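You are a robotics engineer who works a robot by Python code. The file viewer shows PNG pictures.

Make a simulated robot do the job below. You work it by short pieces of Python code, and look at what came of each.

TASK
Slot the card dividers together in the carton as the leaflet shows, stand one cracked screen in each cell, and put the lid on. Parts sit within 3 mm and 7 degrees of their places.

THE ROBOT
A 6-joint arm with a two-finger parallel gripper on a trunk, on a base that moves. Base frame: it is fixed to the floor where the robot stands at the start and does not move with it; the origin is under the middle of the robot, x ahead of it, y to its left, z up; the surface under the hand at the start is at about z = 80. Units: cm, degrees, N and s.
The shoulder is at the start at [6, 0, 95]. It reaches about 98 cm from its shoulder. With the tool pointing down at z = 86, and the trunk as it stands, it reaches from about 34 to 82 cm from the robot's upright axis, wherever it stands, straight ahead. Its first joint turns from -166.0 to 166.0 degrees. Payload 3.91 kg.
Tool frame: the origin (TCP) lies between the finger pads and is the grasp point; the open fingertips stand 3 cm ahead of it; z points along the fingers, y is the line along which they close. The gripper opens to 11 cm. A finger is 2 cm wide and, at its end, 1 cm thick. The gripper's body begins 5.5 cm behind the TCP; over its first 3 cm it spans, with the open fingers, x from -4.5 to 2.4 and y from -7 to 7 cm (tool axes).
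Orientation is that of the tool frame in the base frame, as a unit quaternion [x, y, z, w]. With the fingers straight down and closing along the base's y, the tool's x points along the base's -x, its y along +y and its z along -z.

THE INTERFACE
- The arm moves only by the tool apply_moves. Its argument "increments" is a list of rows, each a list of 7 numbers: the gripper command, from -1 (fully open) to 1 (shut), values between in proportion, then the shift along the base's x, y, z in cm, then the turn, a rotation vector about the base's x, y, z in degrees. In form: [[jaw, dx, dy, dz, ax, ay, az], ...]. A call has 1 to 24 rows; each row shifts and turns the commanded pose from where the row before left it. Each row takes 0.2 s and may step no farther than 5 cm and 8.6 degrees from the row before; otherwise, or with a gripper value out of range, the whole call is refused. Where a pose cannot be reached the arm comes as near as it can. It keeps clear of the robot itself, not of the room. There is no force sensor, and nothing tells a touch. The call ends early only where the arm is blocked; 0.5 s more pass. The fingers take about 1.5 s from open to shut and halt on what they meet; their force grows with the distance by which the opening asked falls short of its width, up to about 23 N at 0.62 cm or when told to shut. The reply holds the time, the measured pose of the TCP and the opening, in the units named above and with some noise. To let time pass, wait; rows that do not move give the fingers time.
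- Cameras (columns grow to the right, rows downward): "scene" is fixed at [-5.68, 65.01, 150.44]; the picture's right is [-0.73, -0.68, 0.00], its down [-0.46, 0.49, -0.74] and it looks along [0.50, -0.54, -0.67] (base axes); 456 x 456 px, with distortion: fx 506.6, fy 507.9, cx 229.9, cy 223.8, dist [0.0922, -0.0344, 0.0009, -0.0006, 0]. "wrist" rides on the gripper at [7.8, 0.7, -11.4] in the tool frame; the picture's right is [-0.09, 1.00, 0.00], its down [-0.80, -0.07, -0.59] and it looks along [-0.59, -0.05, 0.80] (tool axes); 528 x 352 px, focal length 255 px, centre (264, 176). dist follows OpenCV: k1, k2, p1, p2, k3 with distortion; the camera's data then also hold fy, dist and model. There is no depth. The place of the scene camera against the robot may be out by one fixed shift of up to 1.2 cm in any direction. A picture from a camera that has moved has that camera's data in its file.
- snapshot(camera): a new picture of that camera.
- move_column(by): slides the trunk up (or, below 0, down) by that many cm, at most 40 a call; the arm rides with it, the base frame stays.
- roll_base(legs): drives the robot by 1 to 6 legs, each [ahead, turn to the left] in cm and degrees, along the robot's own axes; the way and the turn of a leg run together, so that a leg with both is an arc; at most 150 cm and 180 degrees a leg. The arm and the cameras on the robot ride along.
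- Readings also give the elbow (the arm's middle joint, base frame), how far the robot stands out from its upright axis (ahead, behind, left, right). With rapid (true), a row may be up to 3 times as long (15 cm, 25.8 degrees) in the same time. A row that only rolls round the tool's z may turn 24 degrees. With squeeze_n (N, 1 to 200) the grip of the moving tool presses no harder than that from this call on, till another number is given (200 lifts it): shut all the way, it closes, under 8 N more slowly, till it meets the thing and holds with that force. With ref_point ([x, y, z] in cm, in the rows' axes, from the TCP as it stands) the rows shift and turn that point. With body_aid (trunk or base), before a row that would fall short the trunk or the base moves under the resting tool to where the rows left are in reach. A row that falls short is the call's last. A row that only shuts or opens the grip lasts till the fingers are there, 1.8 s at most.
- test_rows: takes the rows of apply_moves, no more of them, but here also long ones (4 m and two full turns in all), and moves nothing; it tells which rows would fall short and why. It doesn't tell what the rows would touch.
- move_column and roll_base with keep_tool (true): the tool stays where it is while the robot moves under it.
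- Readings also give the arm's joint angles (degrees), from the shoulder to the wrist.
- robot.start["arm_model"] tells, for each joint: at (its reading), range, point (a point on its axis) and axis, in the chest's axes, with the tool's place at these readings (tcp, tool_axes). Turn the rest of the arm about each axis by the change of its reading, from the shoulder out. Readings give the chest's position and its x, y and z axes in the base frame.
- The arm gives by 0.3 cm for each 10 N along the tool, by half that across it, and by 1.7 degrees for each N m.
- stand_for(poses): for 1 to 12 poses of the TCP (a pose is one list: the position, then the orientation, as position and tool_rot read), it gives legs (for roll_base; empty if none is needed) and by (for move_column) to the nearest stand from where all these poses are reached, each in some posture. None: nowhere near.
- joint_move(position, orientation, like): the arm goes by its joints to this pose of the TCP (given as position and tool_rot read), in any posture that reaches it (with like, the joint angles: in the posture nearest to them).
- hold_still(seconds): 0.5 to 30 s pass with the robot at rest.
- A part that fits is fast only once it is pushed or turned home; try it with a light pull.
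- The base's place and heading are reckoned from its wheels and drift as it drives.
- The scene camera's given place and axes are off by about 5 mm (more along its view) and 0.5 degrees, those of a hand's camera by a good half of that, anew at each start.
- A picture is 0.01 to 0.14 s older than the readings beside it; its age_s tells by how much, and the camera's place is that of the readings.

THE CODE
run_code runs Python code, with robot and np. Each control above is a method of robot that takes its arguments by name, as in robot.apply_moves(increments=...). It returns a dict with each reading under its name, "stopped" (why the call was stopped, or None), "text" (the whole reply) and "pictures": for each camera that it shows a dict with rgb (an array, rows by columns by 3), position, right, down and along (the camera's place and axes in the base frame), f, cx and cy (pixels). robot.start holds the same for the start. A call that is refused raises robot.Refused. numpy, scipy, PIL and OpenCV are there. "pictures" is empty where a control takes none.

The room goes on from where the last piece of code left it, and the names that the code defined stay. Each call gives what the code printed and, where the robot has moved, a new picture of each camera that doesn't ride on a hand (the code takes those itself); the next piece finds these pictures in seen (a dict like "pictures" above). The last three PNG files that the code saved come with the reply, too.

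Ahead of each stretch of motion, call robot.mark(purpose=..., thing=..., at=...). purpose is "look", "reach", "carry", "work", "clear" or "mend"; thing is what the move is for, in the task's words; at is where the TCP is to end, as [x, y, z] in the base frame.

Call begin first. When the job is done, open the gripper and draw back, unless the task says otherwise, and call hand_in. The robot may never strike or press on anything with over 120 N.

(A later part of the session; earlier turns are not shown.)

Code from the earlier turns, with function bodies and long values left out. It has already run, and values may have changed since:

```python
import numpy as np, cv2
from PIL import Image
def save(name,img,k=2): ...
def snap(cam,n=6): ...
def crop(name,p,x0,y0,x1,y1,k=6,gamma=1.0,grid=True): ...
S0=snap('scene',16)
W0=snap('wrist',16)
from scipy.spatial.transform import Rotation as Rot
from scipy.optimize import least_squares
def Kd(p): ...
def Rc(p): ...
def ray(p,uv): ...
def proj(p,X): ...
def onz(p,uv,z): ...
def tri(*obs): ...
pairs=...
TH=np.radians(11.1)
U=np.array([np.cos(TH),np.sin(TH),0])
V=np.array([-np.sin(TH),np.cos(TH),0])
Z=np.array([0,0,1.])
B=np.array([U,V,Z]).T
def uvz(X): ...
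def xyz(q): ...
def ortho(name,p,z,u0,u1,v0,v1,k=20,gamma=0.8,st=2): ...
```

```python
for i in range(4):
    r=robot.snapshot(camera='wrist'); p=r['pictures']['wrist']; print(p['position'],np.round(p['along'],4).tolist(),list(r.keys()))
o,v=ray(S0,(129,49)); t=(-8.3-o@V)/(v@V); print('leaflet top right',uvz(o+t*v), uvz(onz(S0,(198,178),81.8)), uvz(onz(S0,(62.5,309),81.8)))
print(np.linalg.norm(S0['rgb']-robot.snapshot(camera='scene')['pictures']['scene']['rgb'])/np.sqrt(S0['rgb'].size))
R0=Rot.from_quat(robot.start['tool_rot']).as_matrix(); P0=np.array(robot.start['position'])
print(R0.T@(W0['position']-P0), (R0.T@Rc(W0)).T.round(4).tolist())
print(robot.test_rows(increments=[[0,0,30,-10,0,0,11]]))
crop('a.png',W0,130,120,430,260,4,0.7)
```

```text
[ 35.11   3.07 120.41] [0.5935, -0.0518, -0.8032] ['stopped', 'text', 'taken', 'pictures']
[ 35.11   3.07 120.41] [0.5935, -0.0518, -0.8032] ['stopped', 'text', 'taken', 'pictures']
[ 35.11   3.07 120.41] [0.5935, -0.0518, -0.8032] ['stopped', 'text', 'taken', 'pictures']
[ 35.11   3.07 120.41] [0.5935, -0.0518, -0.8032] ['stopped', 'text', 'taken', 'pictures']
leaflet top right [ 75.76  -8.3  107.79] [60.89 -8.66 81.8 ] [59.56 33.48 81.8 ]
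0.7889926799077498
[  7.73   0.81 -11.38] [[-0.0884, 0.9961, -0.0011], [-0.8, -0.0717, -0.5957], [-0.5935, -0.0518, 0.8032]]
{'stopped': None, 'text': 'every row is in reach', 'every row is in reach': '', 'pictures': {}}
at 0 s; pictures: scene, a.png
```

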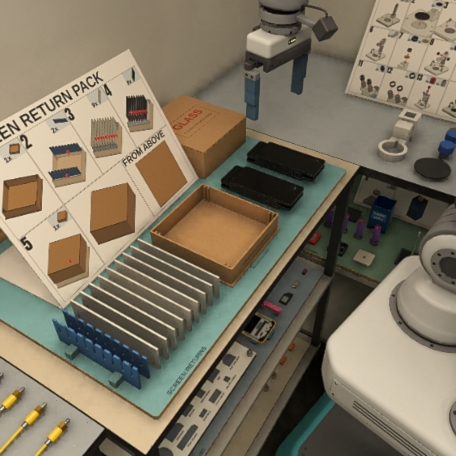

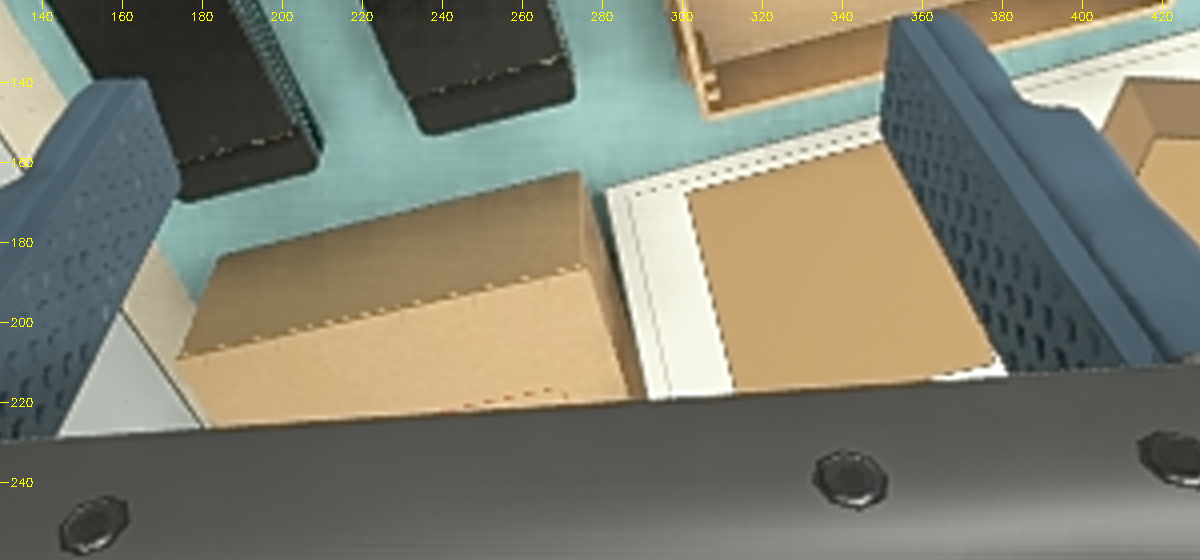

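```python
RD=np.array([[-1,0,0],[0,1,0],[0,0,-1.]])
def RT(yaw=0,roll=0,pitch=0):
    # tool orientation in table axes: yaw about z, roll about u, pitch about v (applied after yaw)
    return Rot.from_euler('y',pitch,degrees=True).as_matrix()@Rot.from_euler('x',roll,degrees=True).as_matrix()@Rot.from_euler('z',yaw,degrees=True).as_matrix()@RD
cmd={'p':uvz([42.88,2.29,109.02]),'R':B.T@R0,'w':11.0}
LOG=[]; VIEWS={}
def jaw(w): return float(np.clip(1-w/5.5,-1,1))
def toT(p):
    q=dict(p); q['position']=uvz(p['position'])
    for k in ['right','down','along']: q[k]=uvz(p[k])
    return q
def rows_from(poses):
    p,R=cmd['p'],cmd['R']; rows=[]
    for (q,Q,w) in poses:
        d=xyz(q-p); a=xyz(Rot.from_matrix(Q@R.T).as_rotvec(degrees=True))
        rows.append([jaw(w)]+d.tolist()+a.tolist()); p,R=q,Q
    return rows
def plan(wps,v=4.0,om=8.0,blend=3.0,ease=True,start=None):
    # wps: (pos,R or None,width or None[,speed]); gives a smooth list of poses
    s=start or (cmd['p'],cmd['R'],cmd['w'])
    P=[np.array(s[0],float)];Rs=[s[1]];W=[s[2]];T=[0.]
    for wp in wps:
        q=np.array(wp[0],float) if wp[0] is not None else P[-1]; Q=wp[1] if len(wp)>1 and wp[1] is not None else Rs[-1]; w=wp[2] if len(wp)>2 and wp[2] is not None else W[-1]
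        vv=wp[3] if len(wp)>3 else v
        ang=np.degrees(Rot.from_matrix(Q@Rs[-1].T).magnitude())
        T.append(T[-1]+max(np.linalg.norm(q-P[-1])/vv,ang/om,1e-3)); P.append(q);Rs.append(Q);W.append(w)
    def at(t):
        t=min(max(t,0),T[-1]); i=min(np.searchsorted(T,t,side='right')-1,len(T)-2); f=(t-T[i])/(T[i+1]-T[i])
        return P[i]+f*(P[i+1]-P[i]),Rot.from_rotvec(f*Rot.from_matrix(Rs[i+1]@Rs[i].T).as_rotvec()).as_matrix()@Rs[i],W[i]+f*(W[i+1]-W[i])
    h=0.6 if ease else 0.0
    n=max(1,int(np.ceil(T[-1]+2*h-1e-6))); out=[]
    for k in range(1,n+1):
        t=-h+(T[-1]+2*h)*k/n
        ss=[at(t+d) for d in np.linspace(-h,h,9)]
        out.append((np.mean([a[0] for a in ss],0),Rot.from_matrix([a[1] for a in ss]).mean().as_matrix(),float(np.mean([a[2] for a in ss]))))
    out[-1]=(P[-1],Rs[-1],W[-1])
    return out
def meas(r): return uvz(r['position']),B.T@Rot.from_quat(r['tool_rot']).as_matrix()
def run(poses,quiet=False,**kw):
    global last
    for i in range(0,len(poses),24):
        ch=poses[i:i+24]
        r=robot.apply_moves(increments=rows_from(ch),**kw); last=r
        if r['stopped']:
            print('STOPPED',r['text']); p,R=meas(r); cmd.update(p=p,R=R,w=ch[-1][2]); raise RuntimeError('stopped')
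        cmd.update(p=np.array(ch[-1][0]),R=ch[-1][1],w=ch[-1][2])
    p,R=meas(r)
    if not quiet: print('t',r['time'],'at',p,'err',p-cmd['p'],'rot err',Rot.from_matrix(R@cmd['R'].T).as_rotvec(degrees=True),'w',r['width'],'J',r['joint angles'])
    return r
def go(wps,v=4.0,om=8.0,ease=True,quiet=False,**kw): return run(plan(wps,v,om,ease=ease),quiet=quiet,**kw)
def grip(w,**kw): return run([(cmd['p'],cmd['R'],w)],**kw)
def mark(purpose,thing,at): robot.mark(purpose=purpose,thing=thing,at=[round(float(a),2) for a in xyz(at)])
def look(name,n=3,cam='wrist'):
    p=toT(snap(cam,n)); p['cmd']=dict(cmd); p['cam']=cam
    if 'last' in globals(): p['meas']=meas(last); p['width']=last['width']
    VIEWS[name]=p; return p
def ortho(name,p,z,u0,u1,v0,v1,k=20,gamma=0.8,st=2):
    us=u1-(np.arange(int((u1-u0)*k))+.5)/k; vs=v1-(np.arange(int((v1-v0)*k))+.5)/k
    VV,UU=np.meshgrid(vs,us); X=np.c_[UU.ravel(),VV.ravel(),np.full(UU.size,z)]
    q=proj(p,X).reshape(UU.shape+(2,)).astype(np.float32)
    o=cv2.remap((255*(np.clip(p['rgb'],0,255)/255.)**gamma).astype(np.float32),q[...,0],q[...,1],cv2.INTER_CUBIC)
    o=np.clip(o,0,255).astype(np.uint8).copy()
    for u in range(int(np.ceil(u0/st))*st,int(u1)+1,st):
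        Y=int((u1-u)*k); cv2.line(o,(0,Y),(8,Y),(255,255,0),1); cv2.putText(o,str(u),(10,Y+4),0,0.38,(255,255,0),1)
    for v in range(int(np.ceil(v0/st))*st,int(v1)+1,st):
        X_=int((v1-v)*k); cv2.line(o,(X_,0),(X_,8),(255,255,0),1); cv2.putText(o,str(v),(X_-8,20),0,0.38,(255,255,0),1)
    if name: Image.fromarray(o).save(name)
    return o
VIEWS['w0']=toT(W0); VIEWS['w0'].update(cam='wrist',meas=(uvz(P0),B.T@R0),cmd=dict(cmd)); VIEWS['s0']=toT(S0); VIEWS['s0']['cam']='scene'
mark('reach','blue comb divider',[46.5,38.15,89.3])
go([([43,8,101],RT(),7.0)])
p=look('w1'); crop('a.png',p,0,0,528,300,2.6)
```

```text
t 1.7 at [ 42.94   8.1  100.96] err [-0.06  0.1  -0.04] rot err [-0.11  0.01 -0.08] w 7.03 J [-24.9, -0.3, 0.0, 117.5, 0.0, 63.0, 13.8]
at 2 s; pictures: scene, a.png
```

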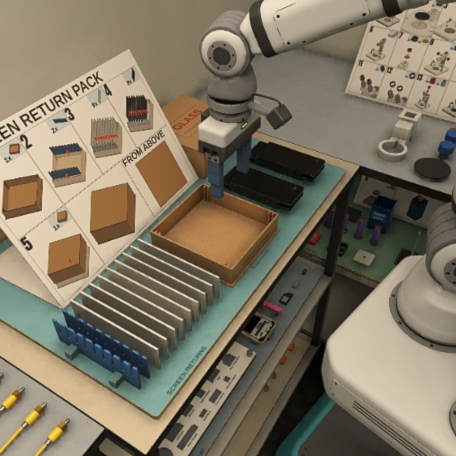

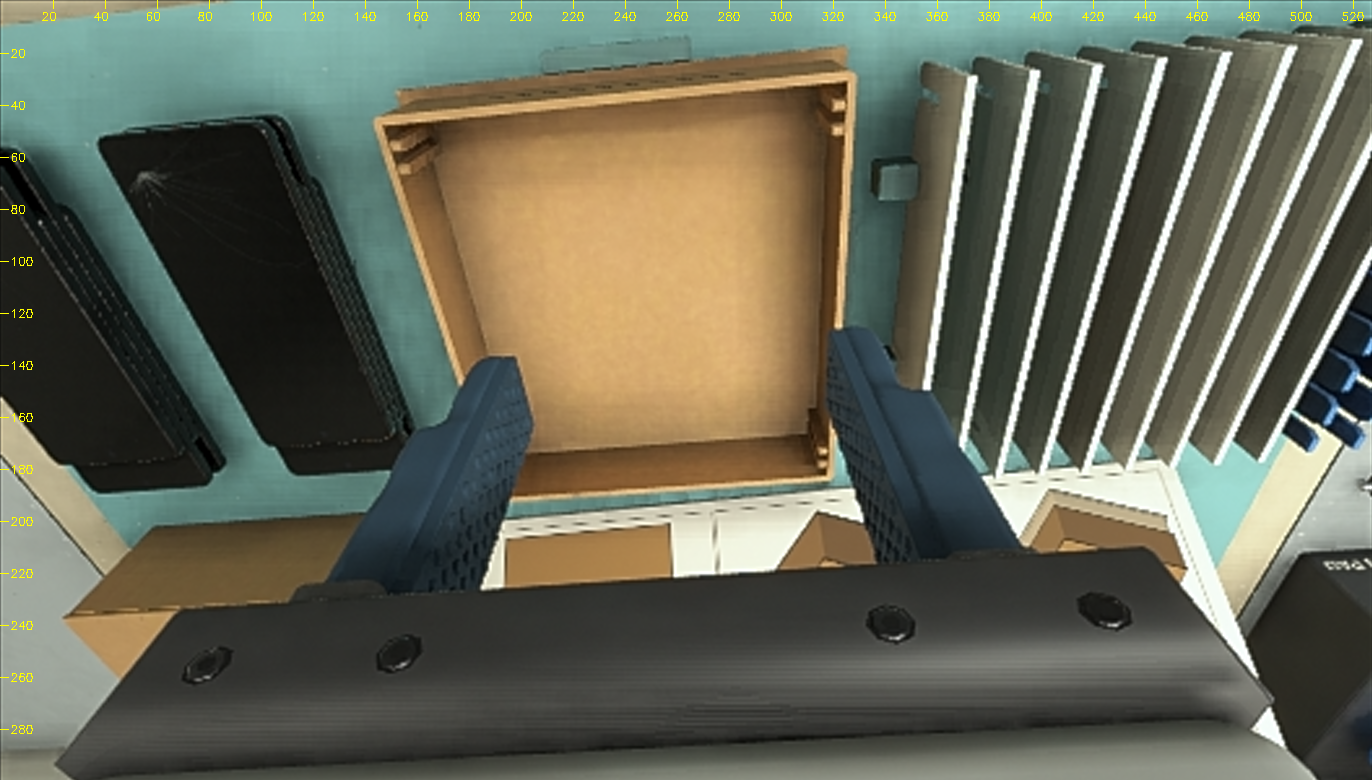

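```python
look('s1',3,'scene')
go([([44,23,97],RT(),3.0)])
p=look('w2'); crop('a.png',p,0,0,528,240,2.6)
go([([45,38.15,93.5],RT(),1.1)])
p=look('w3'); crop('b.png',p,0,0,528,240,2.6)
look('s3',3,'scene')
crop('c.png',VIEWS['w1'],130,10,390,210,5.3)
```

```text
t 3.4 at [44.11 22.91 97.03] err [ 0.11 -0.09  0.03] rot err [-0.13 -0.1  -0.19] w 3.04 J [-43.5, 11.3, 0.0, 109.8, -0.1, 58.9, 32.5]
t 5.3 at [45.04 38.15 93.58] err [0.04 0.   0.08] rot err [-0.24 -0.09 -0.19] w 1.13 J [-56.3, 26.9, 0.0, 92.6, -0.2, 60.8, 45.4]
at 5 s; pictures: scene, a.png, b.png, c.png
```

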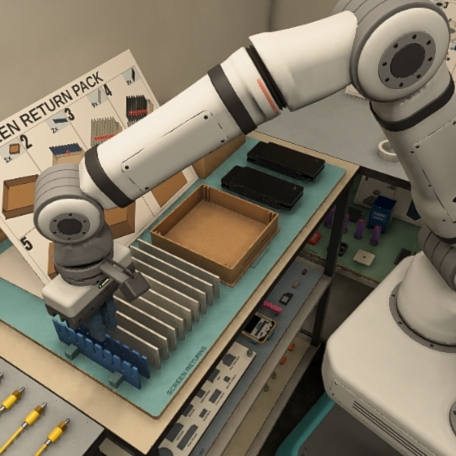

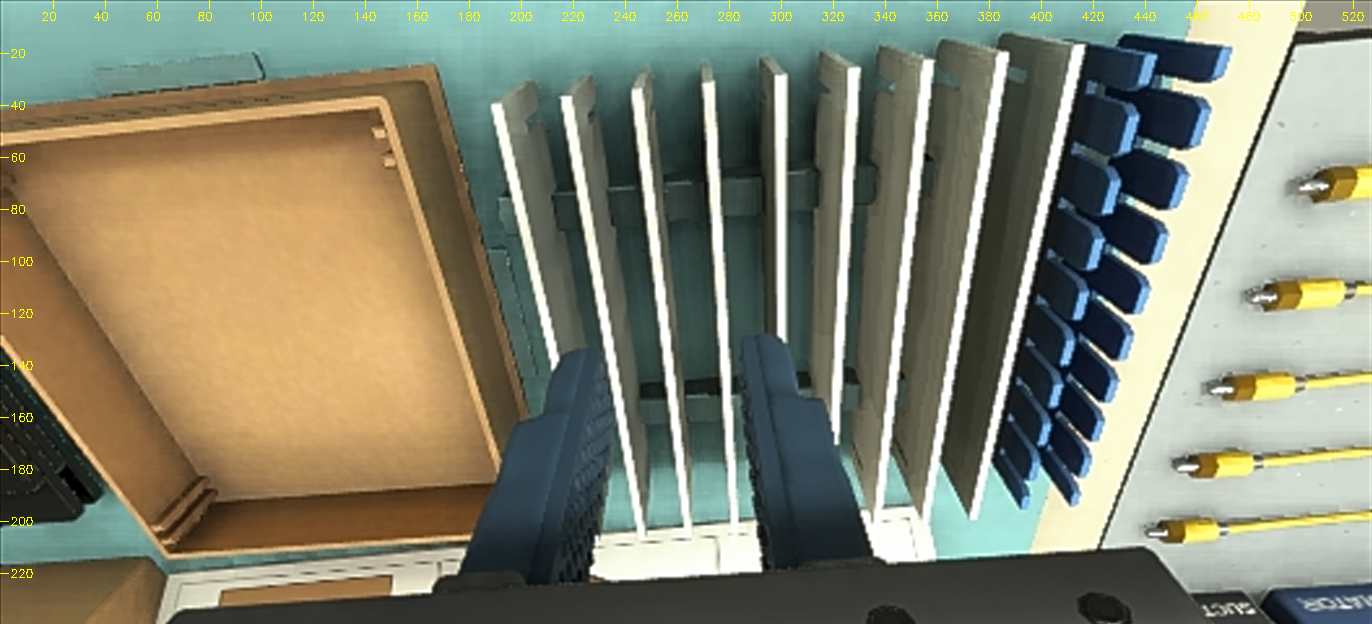

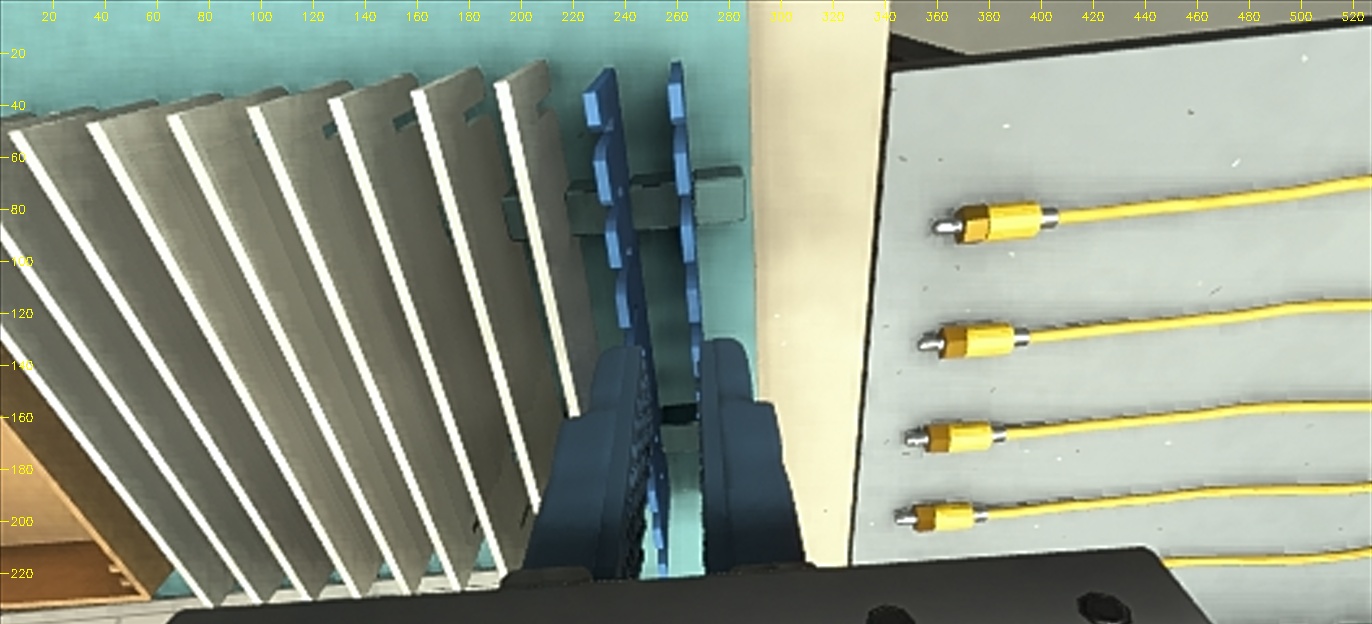

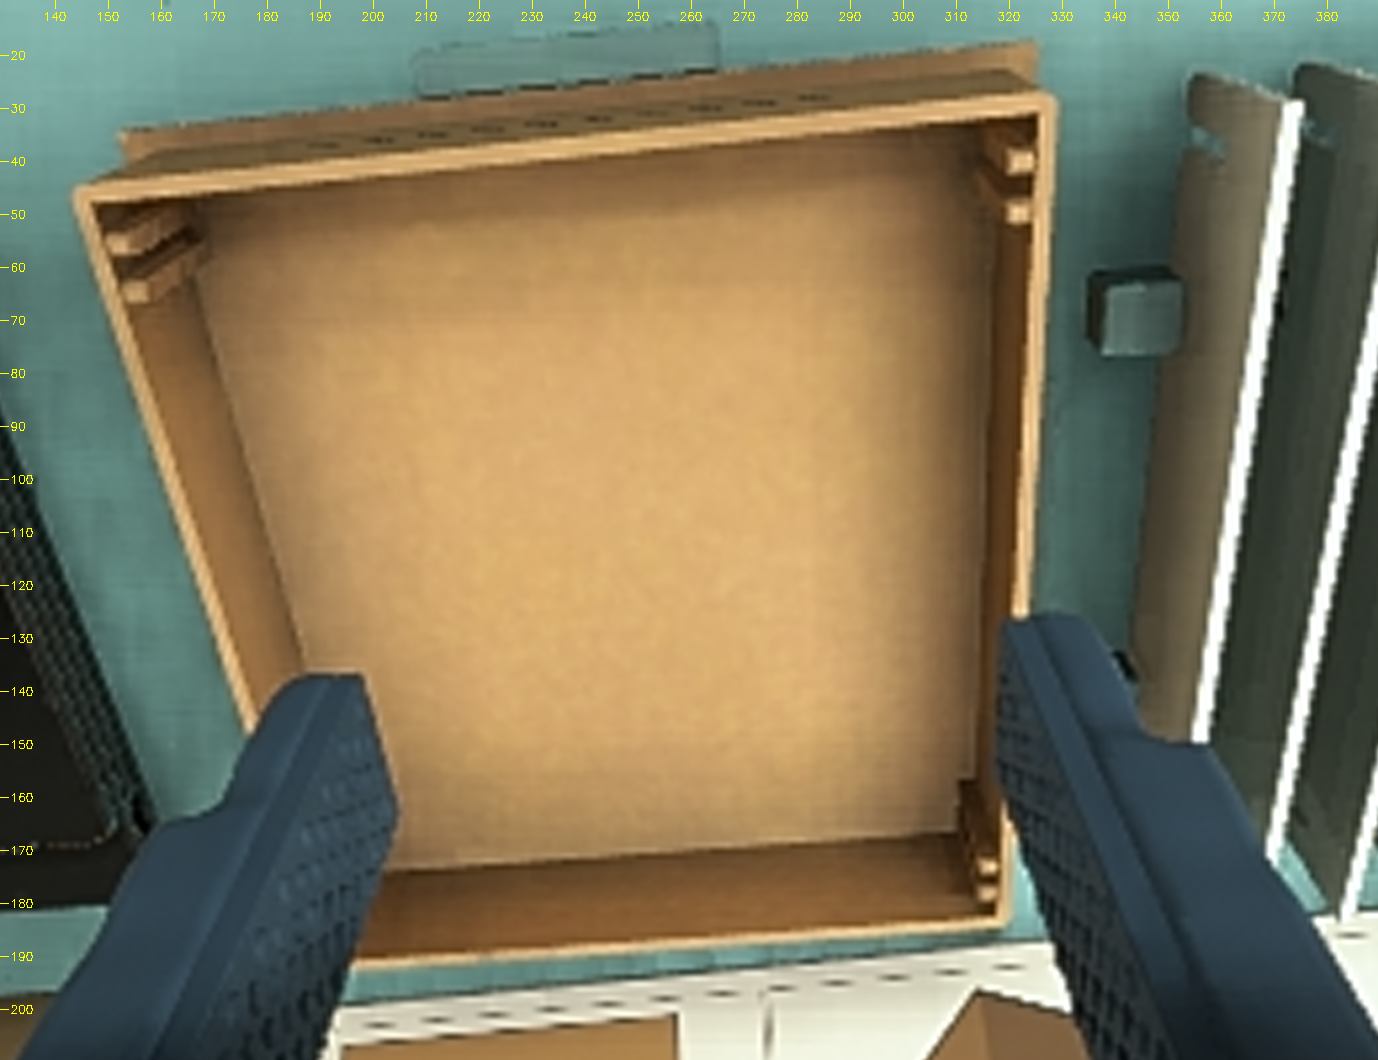

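```python
np.set_printoptions(precision=3,suppress=True,linewidth=160)
for k in ['w0','w1','w2','w3']:
    p=VIEWS[k]
    for nm,(P,R) in [('cmd',(p['cmd']['p'],p['cmd']['R'])),('meas',p['meas'])]:
        Rr=R.T@Rc(p)
        print(k,nm,R.T@(p['position']-P),Rot.from_matrix(Rr).as_rotvec(degrees=True))
print(robot.start['pictures']['wrist'] .keys() if 'wrist' in robot.start['pictures'] else None)
crop('a.png',VIEWS['w3'],170,10,320,230,6,0.7)
crop('b.png',VIEWS['w2'],350,0,490,210,6,0.6)
```

```text
w0 cmd [  7.77   0.78 -11.39] [-27.717 -30.185  91.524]
w0 meas [  7.73   0.81 -11.38] [-27.717 -30.185  91.524]
w1 cmd [  7.854   0.666 -11.31 ] [-27.45  -30.133  91.4  ]
w1 meas [  7.801   0.529 -11.35 ] [-27.56  -30.028  91.361]
w2 cmd [  7.686   0.763 -11.48 ] [-27.464 -30.219  91.597]
w2 meas [  7.773   0.805 -11.466] [-27.511 -29.983  91.471]
w3 cmd [  7.749   0.777 -11.39 ] [-27.366 -30.346  91.559]
w3 meas [  7.771   0.7   -11.326] [-27.508 -30.031  91.47 ]
dict_keys(['position', 'right', 'down', 'along', 'f', 'cx', 'cy', 'age_s', 'rgb'])
at 5 s; pictures: a.png, b.png
```

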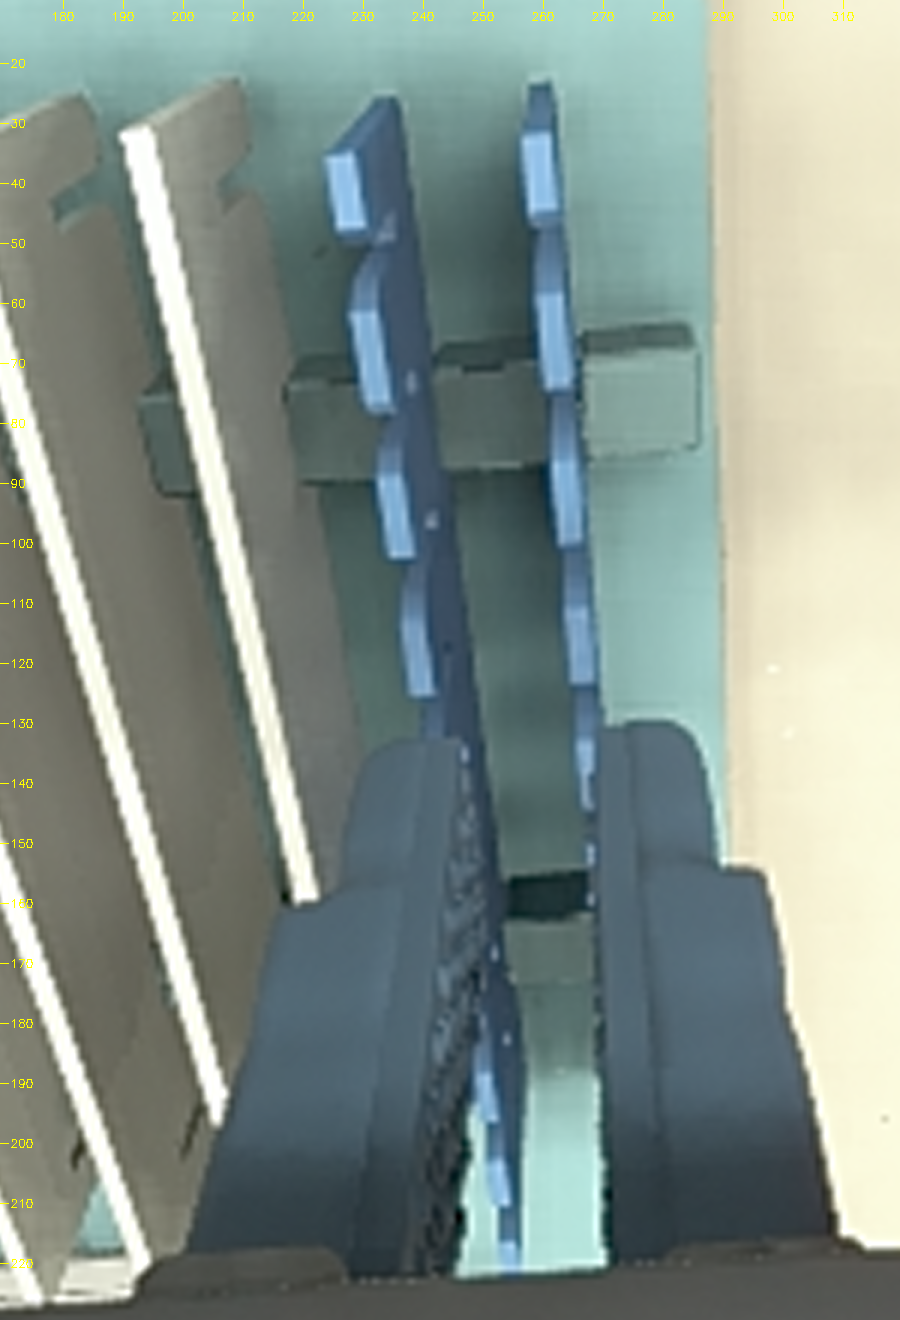

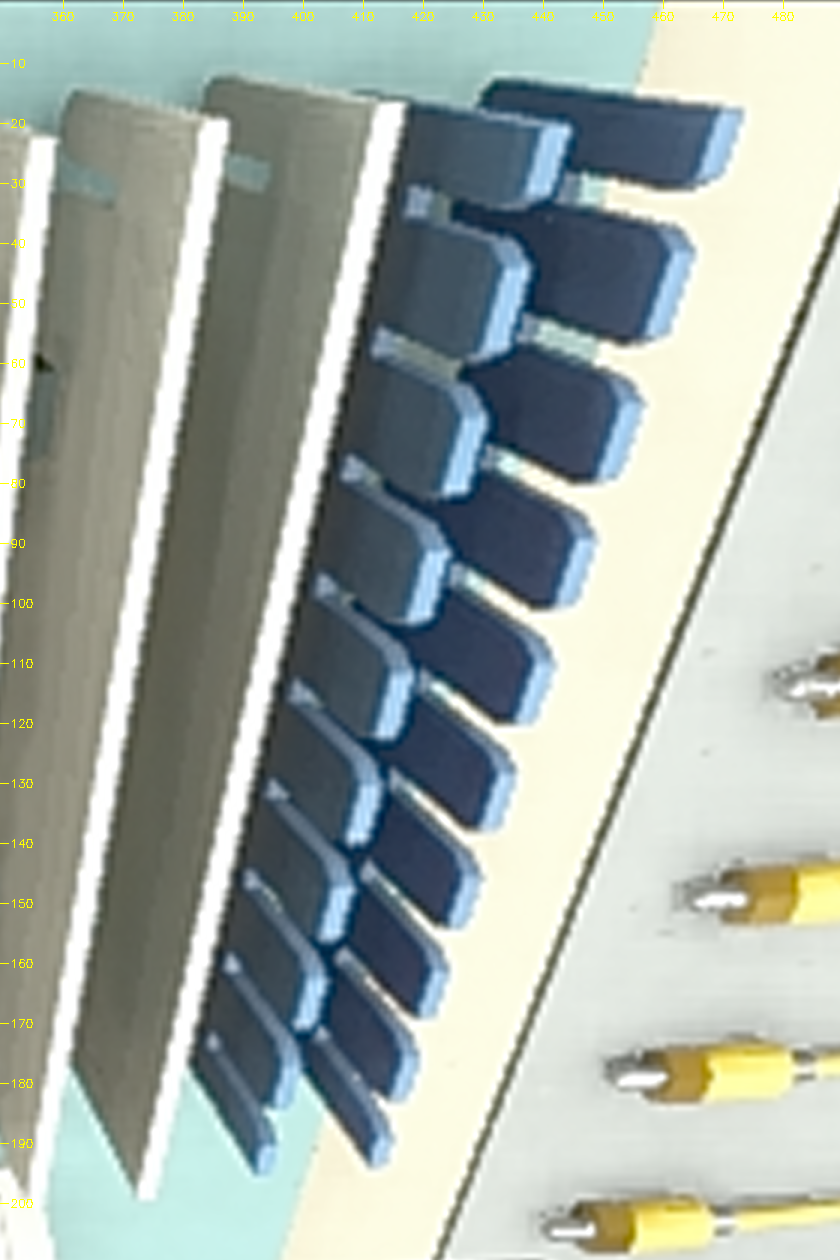

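```python
from scipy.ndimage import map_coordinates, gaussian_filter
CN=np.array([7.775,0.73,-11.385]); RN=Rot.from_rotvec([-27.53,-30.03,91.45],degrees=True).as_matrix()   # nominal camera in tool
def toolpose(p):
    R1=Rc(p)@RN.T; P1=p['position']-R1@CN
    if 'meas' in p:
        P2,R2=p['meas']; return (P1+P2)/2,Rot.from_matrix([R1,R2]).mean().as_matrix()
    return P1,R1
def rv(a): return Rot.from_rotvec(a,degrees=True).as_matrix()
def cam_of(p,par,name=None):
    q=dict(p); q['cx']=p['cx']-0.5; q['cy']=p['cy']-0.5
    if p['cam']=='scene':
        q['position']=p['position']+par['sc'][:3]; R=rv(par['sc'][3:])@Rc(p)
    else:
        if 'tp' not in p: p['tp']=toolpose(p)
        P,Rt=p['tp']
        if name and 'd_'+name in par: d=par['d_'+name]; P=P+d[:3]; Rt=rv(d[3:])@Rt
        q['position']=P+Rt@(CN+par['wc'][:3]); R=Rt@rv(par['wc'][3:])@RN; q['tool']=(P,Rt)
    q['right'],q['down'],q['along']=R.T
    return q
def fmask(p):
    # True where the gripper hides the view
    m=np.zeros(p['rgb'].shape[:2],np.uint8)
    if p['cam']=='scene': return m>0
    w=p.get('width',11.0); c=dict(p); c['position']=CN; c['right'],c['down'],c['along']=RN.T
    def box(xs,ys,zs):
        X=np.array([[x,y,z] for x in xs for y in ys for z in zs]); cv2.fillConvexPoly(m,cv2.convexHull(np.round(proj(c,X)).astype(np.int32)),1)
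    for s in (-1,1):
        box((-1.1,1.2),(s*(w/2-0.1),s*(w/2+1.1)),(-6,3.1)); box((-1.1,1.2),(s*(w/2-0.1),s*(w/2+1.7)),(-6,0.8))
    box((-4.5,2.5),(-7.3,7.3),(-8.5,-5.4)); m[260:]=1
    return cv2.dilate(m,np.ones((7,7),np.uint8))>0
def gray(p):
    if 'g' not in p: p['g']=np.sqrt(np.clip(p['rgb'].mean(2),0,None))*16; p['mask']=fmask(p)
    return p['g']
def rect_segs(c,yaw,Lu,Lv,z,pol,tag,inset=0.6):
    # four edges; pol=+1: brighter inside
    R=rv([0,0,yaw]); out=[]
    for (a,b,n,nm) in [((-1,-1),(-1,1),(1,0),'near'),((1,-1),(1,1),(-1,0),'far'),((-1,-1),(1,-1),(0,1),'right'),((-1,1),(1,1),(0,-1),'left')]:
        A=np.array([c[0],c[1],z])+R@[a[0]*Lu/2,a[1]*Lv/2,0]; Bq=np.array([c[0],c[1],z])+R@[b[0]*Lu/2,b[1]*Lv/2,0]
        d=(Bq-A)/np.linalg.norm(Bq-A)
        out.append((tag+nm,A+d*inset,Bq-d*inset,pol*(R@[n[0],n[1],0])))
    return out
def find_edges(p,c,segs,r=3.0,step=3.0,thr=4.0,img=None):
    g=gray(p) if img is None else img; gray(p); H,Wd=g.shape; obs=[]
    for si,(nm,A,Bq,N) in enumerate(segs):
        if min((np.array([A,Bq])-c['position'])@c['along'])<3: continue
        ab=proj(c,[A,Bq]); L=np.linalg.norm(ab[1]-ab[0]); n=int(min(max(1,L/step),60))
        ts=(np.arange(n)+.5)/n; X=A+ts[:,None]*(Bq-A); q=proj(c,X)
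        tg=proj(c,X+1e-3*(Bq-A))-q; tg/=np.linalg.norm(tg,axis=1)[:,None]; nr=np.c_[-tg[:,1],tg[:,0]]
        sg=np.sign(np.sum((proj(c,X+0.05*N)-q)*nr,1)); nr*=sg[:,None]
        ds=np.arange(-r-.5,r+.501,0.25)
        for t,x,nn,tt in zip(ts,q,nr,tg):
            if not(3<x[0]<Wd-4 and 3<x[1]<H-4) or p['mask'][int(x[1]),int(x[0])]: continue
            pr=np.mean([map_coordinates(g,[x[1]+ds*nn[1]+o*tt[1],x[0]+ds*nn[0]+o*tt[0]],order=1) for o in ((-1,0,1) if L>4 else (0,))],0)
            gr=pr[4:]-pr[:-4]; gr=np.convolve(gr,[.25,.5,.25],'same'); i=np.argmax(gr)
            if i<1 or i>len(gr)-2 or gr[i]<thr: continue
            o=0.5*(gr[i-1]-gr[i+1])/(gr[i-1]-2*gr[i]+gr[i+1]-1e-9)
            obs.append((si,t,*(x+nn*(ds[i+2]+o*.25)),*nn))
    return np.array(obs).reshape(-1,6)
def fit(par,free,names,model,prior={},rs=(3,2,1.3),pts=None,sig=0.6,verbose=True,thr=4.0):
    par={k:np.array(v,float) for k,v in par.items()}
    for nme in names:
        if VIEWS[nme]['cam']=='wrist' and 'd_'+nme in free and 'd_'+nme not in par: par['d_'+nme]=np.zeros(6)
    def unpack(x):
        q=dict(par);i=0
        for k in free: n=par[k].size; q[k]=x[i:i+n].reshape(par[k].shape); i+=n
        return q
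    for r in rs:
        O={}
        if r>0:
            for nme in names: O[nme]=find_edges(VIEWS[nme],cam_of(VIEWS[nme],par,nme),model(par,nme),r,thr=thr)
        def res(x,split=False):
            q=unpack(x); out={}
            for nme in names:
                c=cam_of(VIEWS[nme],q,nme)
                if nme in O and len(O[nme]):
                    sg=model(q,nme); A=np.array([s[1] for s in sg]); Bq=np.array([s[2] for s in sg]); o=O[nme]; i=o[:,0].astype(int)
                    X=A[i]+o[:,1:2]*(Bq[i]-A[i]); out[nme]=np.sum((proj(c,X)-o[:,2:4])*o[:,4:6],1)/sig
                if pts:
                    pp=pts(q,nme)
                    if pp: out['p'+nme]=(proj(c,[a[0] for a in pp])-np.array([a[1] for a in pp])).ravel()/0.6
            if split: return out
            e=np.concatenate(list(out.values())); e=np.sign(e)*np.sqrt(2*np.log1p(0.5*e*e)) if r>0 else e
            pr=[]
            for k in free:
                if k in prior: pr.append(((q[k]-prior[k][0])/prior[k][1]).ravel())
                elif k.startswith('d_'): pr.append(q[k]/np.array([.035]*3+[.07]*3))
            return np.concatenate([e]+pr)
        s=least_squares(res,np.concatenate([par[k].ravel() for k in free]),x_scale=0.1,diff_step=None,max_nfev=12)
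        par=unpack(s.x)
    if verbose: print({k:(len(e),round(float(np.median(np.abs(e))*sig),2)) for k,e in res(s.x,True).items()})
    try:
        sd=np.sqrt(np.diag(np.linalg.inv(s.jac.T@s.jac+1e-6*np.eye(len(s.x))))); par['_sd']=unpack(sd)
    except Exception as e: print(e)
    fit.O=O; sd=par.pop('_sd',None); fit.sd=sd
    return par
def overlay(name,nme,par,segs,box=None,k=3,gamma=0.7):
    p=VIEWS[nme]; c=cam_of(p,par,nme); box=box or (0,0,p['rgb'].shape[1],240 if p['cam']=='wrist' else 456)
    o=crop(None,p,*box,k,gamma)
    for s in segs:
        q=(proj(c,[s[1],s[2]])-[box[0],box[1]]+.5)*k-.5
        if np.abs(q).max()<1e4: cv2.line(o,tuple(np.round(q[0]*16).astype(int)),tuple(np.round(q[1]*16).astype(int)),(255,0,0),1,cv2.LINE_AA,4)
    if name: Image.fromarray(o).save(name)
    return o
par={'wc':np.zeros(6),'sc':np.zeros(6),'box':[47.2,5.4,0,86.1],'boxd':[17.8,17,0.3],'cardd':[17.4,0.32,87.15],'cards':[[47.2,17.6+2.05*i,0] for i in range(9)]}
prior={'wc':(np.zeros(6),np.array([.3]*3+[.3]*3)),'sc':(np.zeros(6),np.array([1]*3+[.5]*3))}
def boxc(q,su,sv,z=None):
    b=q['box'];return np.array([b[0],b[1],b[3] if z is None else z])+rv([0,0,b[2]])@[su*q['boxd'][0]/2,sv*q['boxd'][1]/2,0]
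def carde(q,i,su):
    c=q['cards'][i]; return np.array([c[0],c[1],q['cardd'][2]])+rv([0,0,c[2]])@[su*q['cardd'][0]/2,0,0]
def pts0(q,n):
    if n=='s0': return [(boxc(q,-1,-1),(277.8,213.3)),(boxc(q,1,-1),(202,183.3)),(boxc(q,1,1),(150,230.3)),(boxc(q,-1,1),(231,269.3))]+[(carde(q,i,1),a) for i,a in enumerate([(137.3,238.2),(129.8,245.4),(122,252.6),(114,260),(105.5,267.5),(97.3,275),(88.7,282.8),(79.7,291),(70.8,299.7)])]+[(carde(q,i,-1),a) for i,a in enumerate([(218.7,277.2),(211.7,285.1),(205,293.4),(197.7,301.8),(190.3,310.5),(182.5,319.6),(174.3,329.2),(166.2,339),(157.7,349)])]
    if n=='w0': return [(boxc(q,-1,-1),(277.8,20.5)),(boxc(q,1,-1),(306.5,149.8)),(boxc(q,1,1),(422.5,121.3))]+[(carde(q,i,1),a) for i,a in enumerate([(455,116.3),(471.3,112.5),(487.6,108.3),(504.3,104.3),(521.2,100.2)])]
    if n=='w1': return [(boxc(q,-1,-1),(143.3,44.8)),(boxc(q,-1,1),(329,27)),(boxc(q,1,1),(320,184.3)),(carde(q,0,-1),(373.7,28.5)),(carde(q,1,1),(384,183.3))]
    if n=='w2': return [(boxc(q,-1,1),(148,36.3)),(carde(q,0,-1),(190.5,39.3)),(carde(q,8,-1),(414.5,16.3)),(carde(q,7,-1),(385.2,19.3)),(carde(q,8,1),(373.8,199.3))]
    if n=='w3': return [(carde(q,8,-1),(192,30.7)),(carde(q,7,-1),(160,34.5)),(carde(q,4,-1),(66.5,44.5))]
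names=['s0','w0','w1','w2','w3']
prior['cards']=(np.array(par['cards']),np.array([[1,1,.3]]*9)); prior['cardd']=(np.array(par['cardd']),np.array([1,.05,1])); prior['boxd']=(np.array(par['boxd']),np.array([1,1,.05]))
free=['wc','sc','box','boxd','cardd','cards']+['d_'+n for n in names[1:]]
par=fit(par,free,names,None,prior,rs=(0,),pts=pts0)
for k in free: print(k,par[k].T)
```

```text
{'ps0': (44, 0.15), 'pw0': (16, 0.3), 'pw1': (10, 0.86), 'pw2': (10, 0.14), 'pw3': (6, 0.08)}
wc [ 0.283 -0.534  0.058 -0.644  0.985  0.473]
sc [ 0.649  0.052  0.62   0.244  0.554 -0.24 ]
box [46.666  5.456 -0.655 85.82 ]
boxd [17.907 17.09   0.3  ]
cardd [17.308  0.32  87.046]
cards [[46.869 46.789 46.864 46.892 46.947 46.941 46.966 46.997 47.   ]
 [17.7   20.327 21.9   23.955 26.004 27.988 30.027 31.981 33.929]
 [ 0.205  0.702  0.026  0.064  0.136  0.002 -0.085  0.04  -0.417]]
d_w0 [-0.026  0.036  0.028  0.102  0.013  0.141]
d_w1 [ 0.039 -0.058 -0.059 -0.076  0.014 -0.204]
d_w2 [-0.009  0.017  0.03   0.018  0.002  0.048]
d_w3 [-0.001  0.002 -0.     0.001  0.    -0.007]
at 5 s; pictures: none, as the robot has not moved
```

```python
_p0=pts0
def pts1(q,n):
    a=_p0(q,n)
    if n=='w1': a[-1]=(carde(q,2,1),(384,183.3))
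    return a
par=fit(par,free,names,None,prior,rs=(0,),pts=pts1)
def m_box(q,n=None):
    b=q['box'];d=q['boxd']
    return rect_segs(b,b[2],d[0],d[1],b[3],1,'out')+rect_segs(b,b[2],d[0]-2*d[2],d[1]-2*d[2],b[3],-1,'in',1.8)
def m_cards(q,n=None,idx=range(9)):
    s=[]
    for i in idx:
        c=q['cards'][i]; r=rect_segs(c,c[2],q['cardd'][0],q['cardd'][1],q['cardd'][2],1,'card%d'%i,0.1); s+=r
    return s
def m0(q,n): return m_box(q)+m_cards(q)
par=fit(par,free,names,m0,prior,rs=(2,1.3,1.0),thr=6)
for k in free: print(k,par[k].T, fit.sd[k].T if k in('wc','sc','box') else '')
overlay('a.png','w1',par,m0(par,0),k=2.8);overlay('b.png','w2',par,m0(par,0),k=2.8);overlay('c.png','s0',par,m0(par,0),(40,170,300,400),k=5)
```

```text
{'ps0': (44, 0.11), 'pw0': (16, 0.12), 'pw1': (10, 0.14), 'pw2': (10, 0.15), 'pw3': (6, 0.09)}
{'s0': (729, 0.15), 'w0': (525, 0.09), 'w1': (1110, 0.07), 'w2': (953, 0.13), 'w3': (794, 0.08)}
wc [ 0.273  0.027  0.024 -0.075  0.193  0.111] [0.183 0.179 0.277 0.045 0.06  0.07 ]
sc [0.348 0.322 0.396 0.053 0.262 0.082] [0.246 0.205 0.331 0.107 0.109 0.091]
box [47.211  5.679 -0.278 85.811] [0.191 0.184 0.072 0.279]
boxd [18.218 17.406  0.323] 
cardd [17.475  0.352 87.02 ] 
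cards [[47.262 47.268 47.271 47.291 47.314 47.309 47.319 47.32  47.334]
 [17.965 20.008 22.051 24.094 26.137 28.183 30.226 32.269 34.313]
 [-0.265 -0.244 -0.24  -0.235 -0.256 -0.243 -0.226 -0.227 -0.227]] 
d_w0 [ 0.025  0.009 -0.017 -0.019 -0.032 -0.035] 
d_w1 [ 0.037 -0.028  0.025  0.011 -0.008 -0.036] 
d_w2 [-0.031  0.016 -0.024 -0.032 -0.013  0.026] 
d_w3 [-0.032 -0.     0.016  0.037  0.063  0.038]
at 5 s; pictures: a.png, b.png, c.png
```

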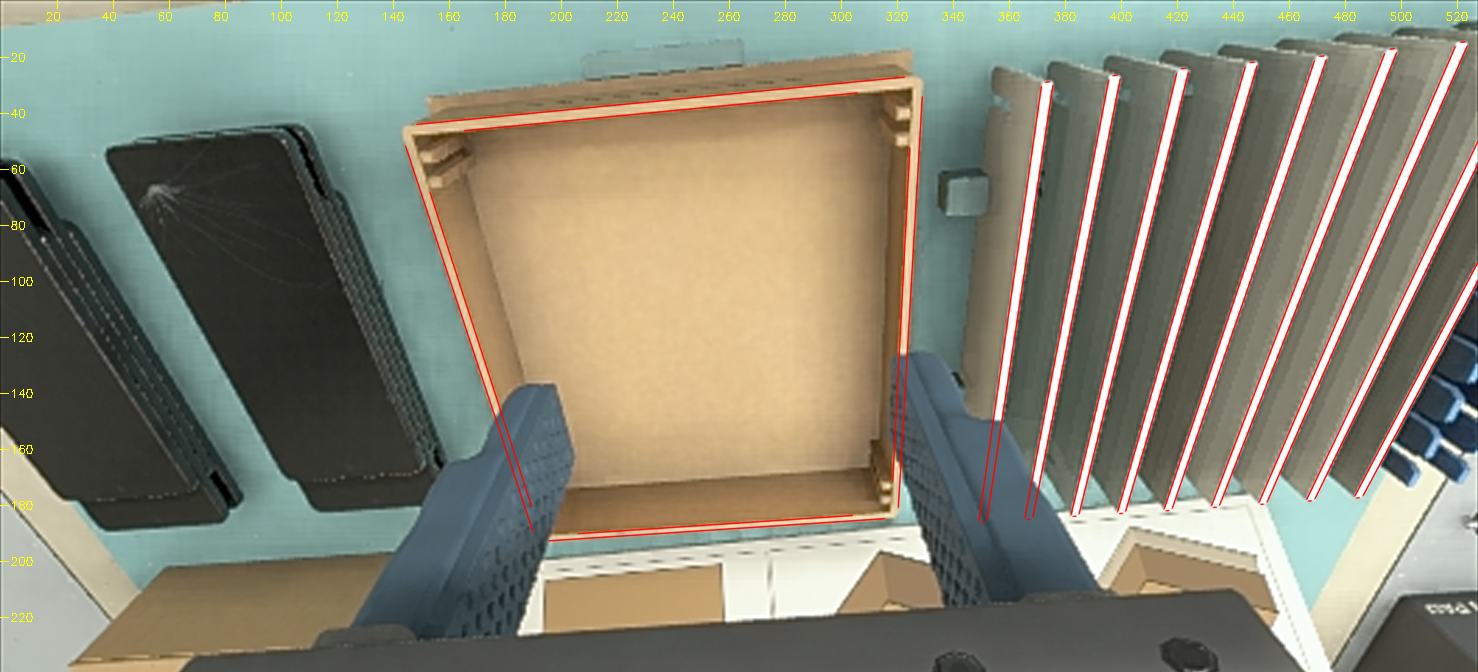

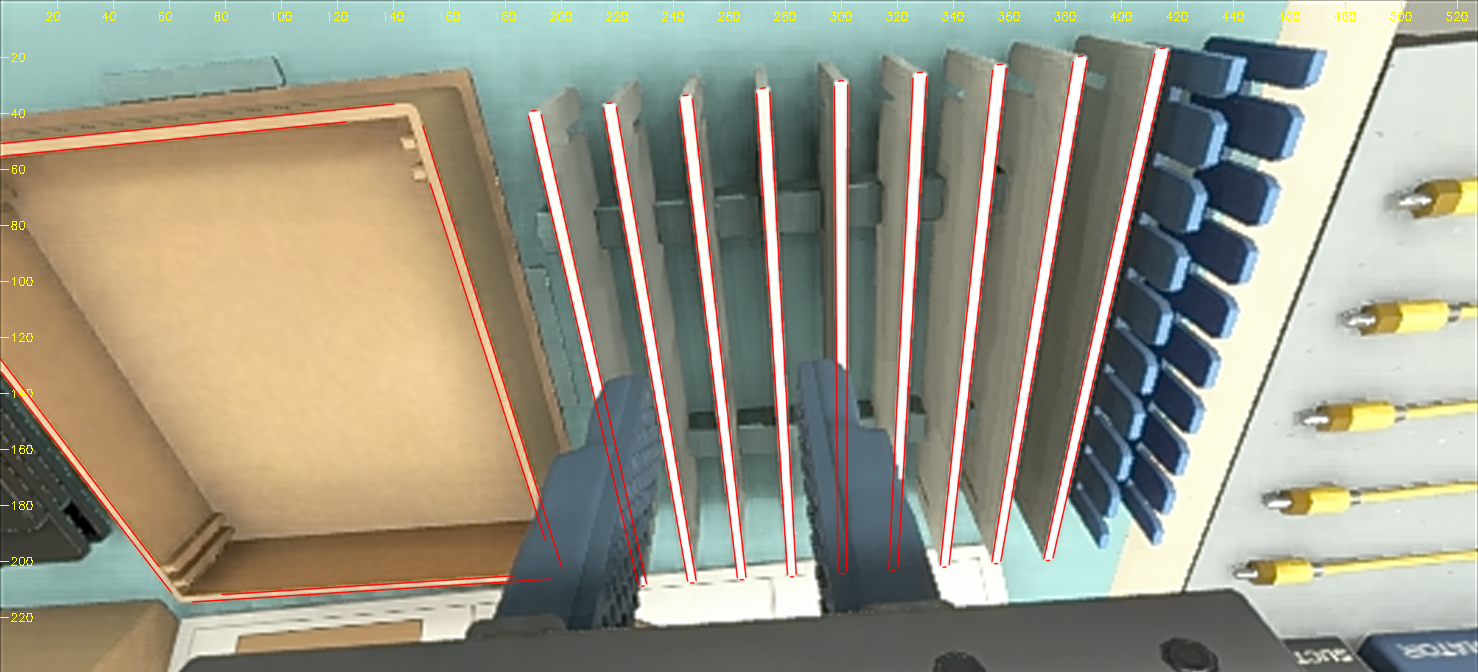

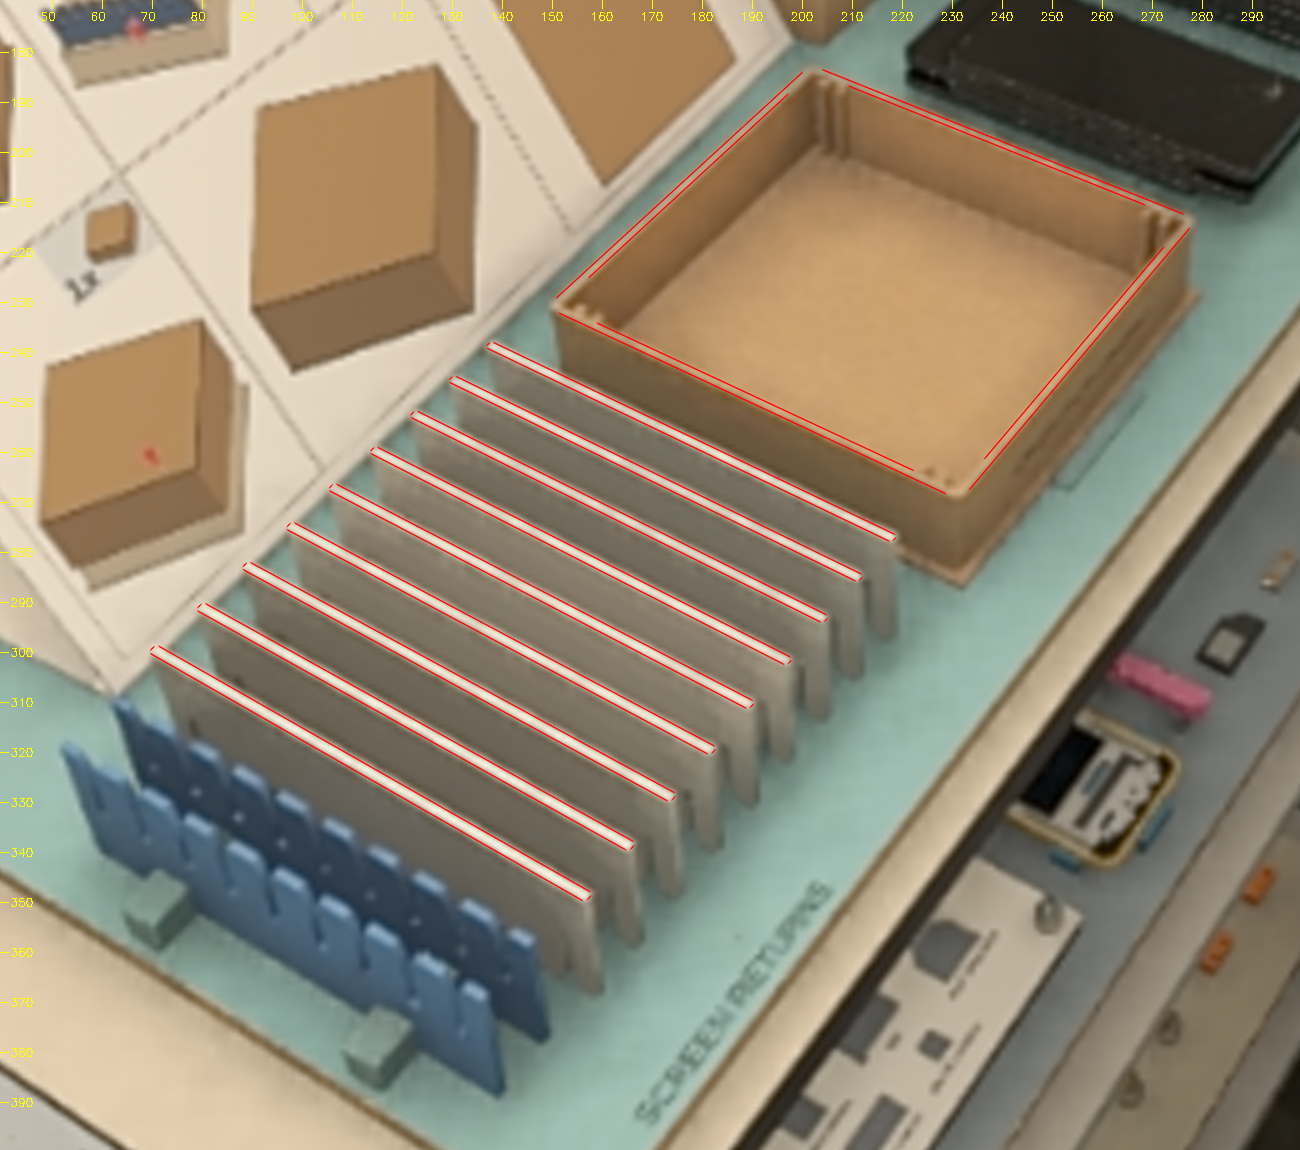

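```python
def camT(par):
    c=dict(VIEWS['w0']); c['cx']-=.5;c['cy']-=.5; c['position']=CN+par['wc'][:3]; c['right'],c['down'],c['along']=(rv(par['wc'][3:])@RN).T; return c
def fing(n,w,box,k=12):
    o=crop(None,VIEWS[n],*box,k,0.6); c=camT(par)
    for s in (-1,1):
        for X in ([1,s*w/2,3],[-1,s*w/2,3],[1,s*(w/2+1),3],[1,s*w/2,0],[-1,s*w/2,0],[1,s*(w/2+1),0]):
            q=(proj(c,X)[0]-box[:2]+.5)*k-.5; cv2.circle(o,tuple(np.round(q).astype(int)),2,(255,0,0),-1)
    return o
Image.fromarray(np.vstack([np.hstack([fing('w0',11,(135,130,190,185)),fing('w0',11,(340,115,395,170))]),np.hstack([fing('w1',7,(165,130,220,185)),fing('w1',7,(305,115,360,170))])])).save('a.png')
Image.fromarray(fing('w2',3,(200,120,320,200),11)).save('b.png')
```

```text
at 5 s; pictures: a.png, b.png
```

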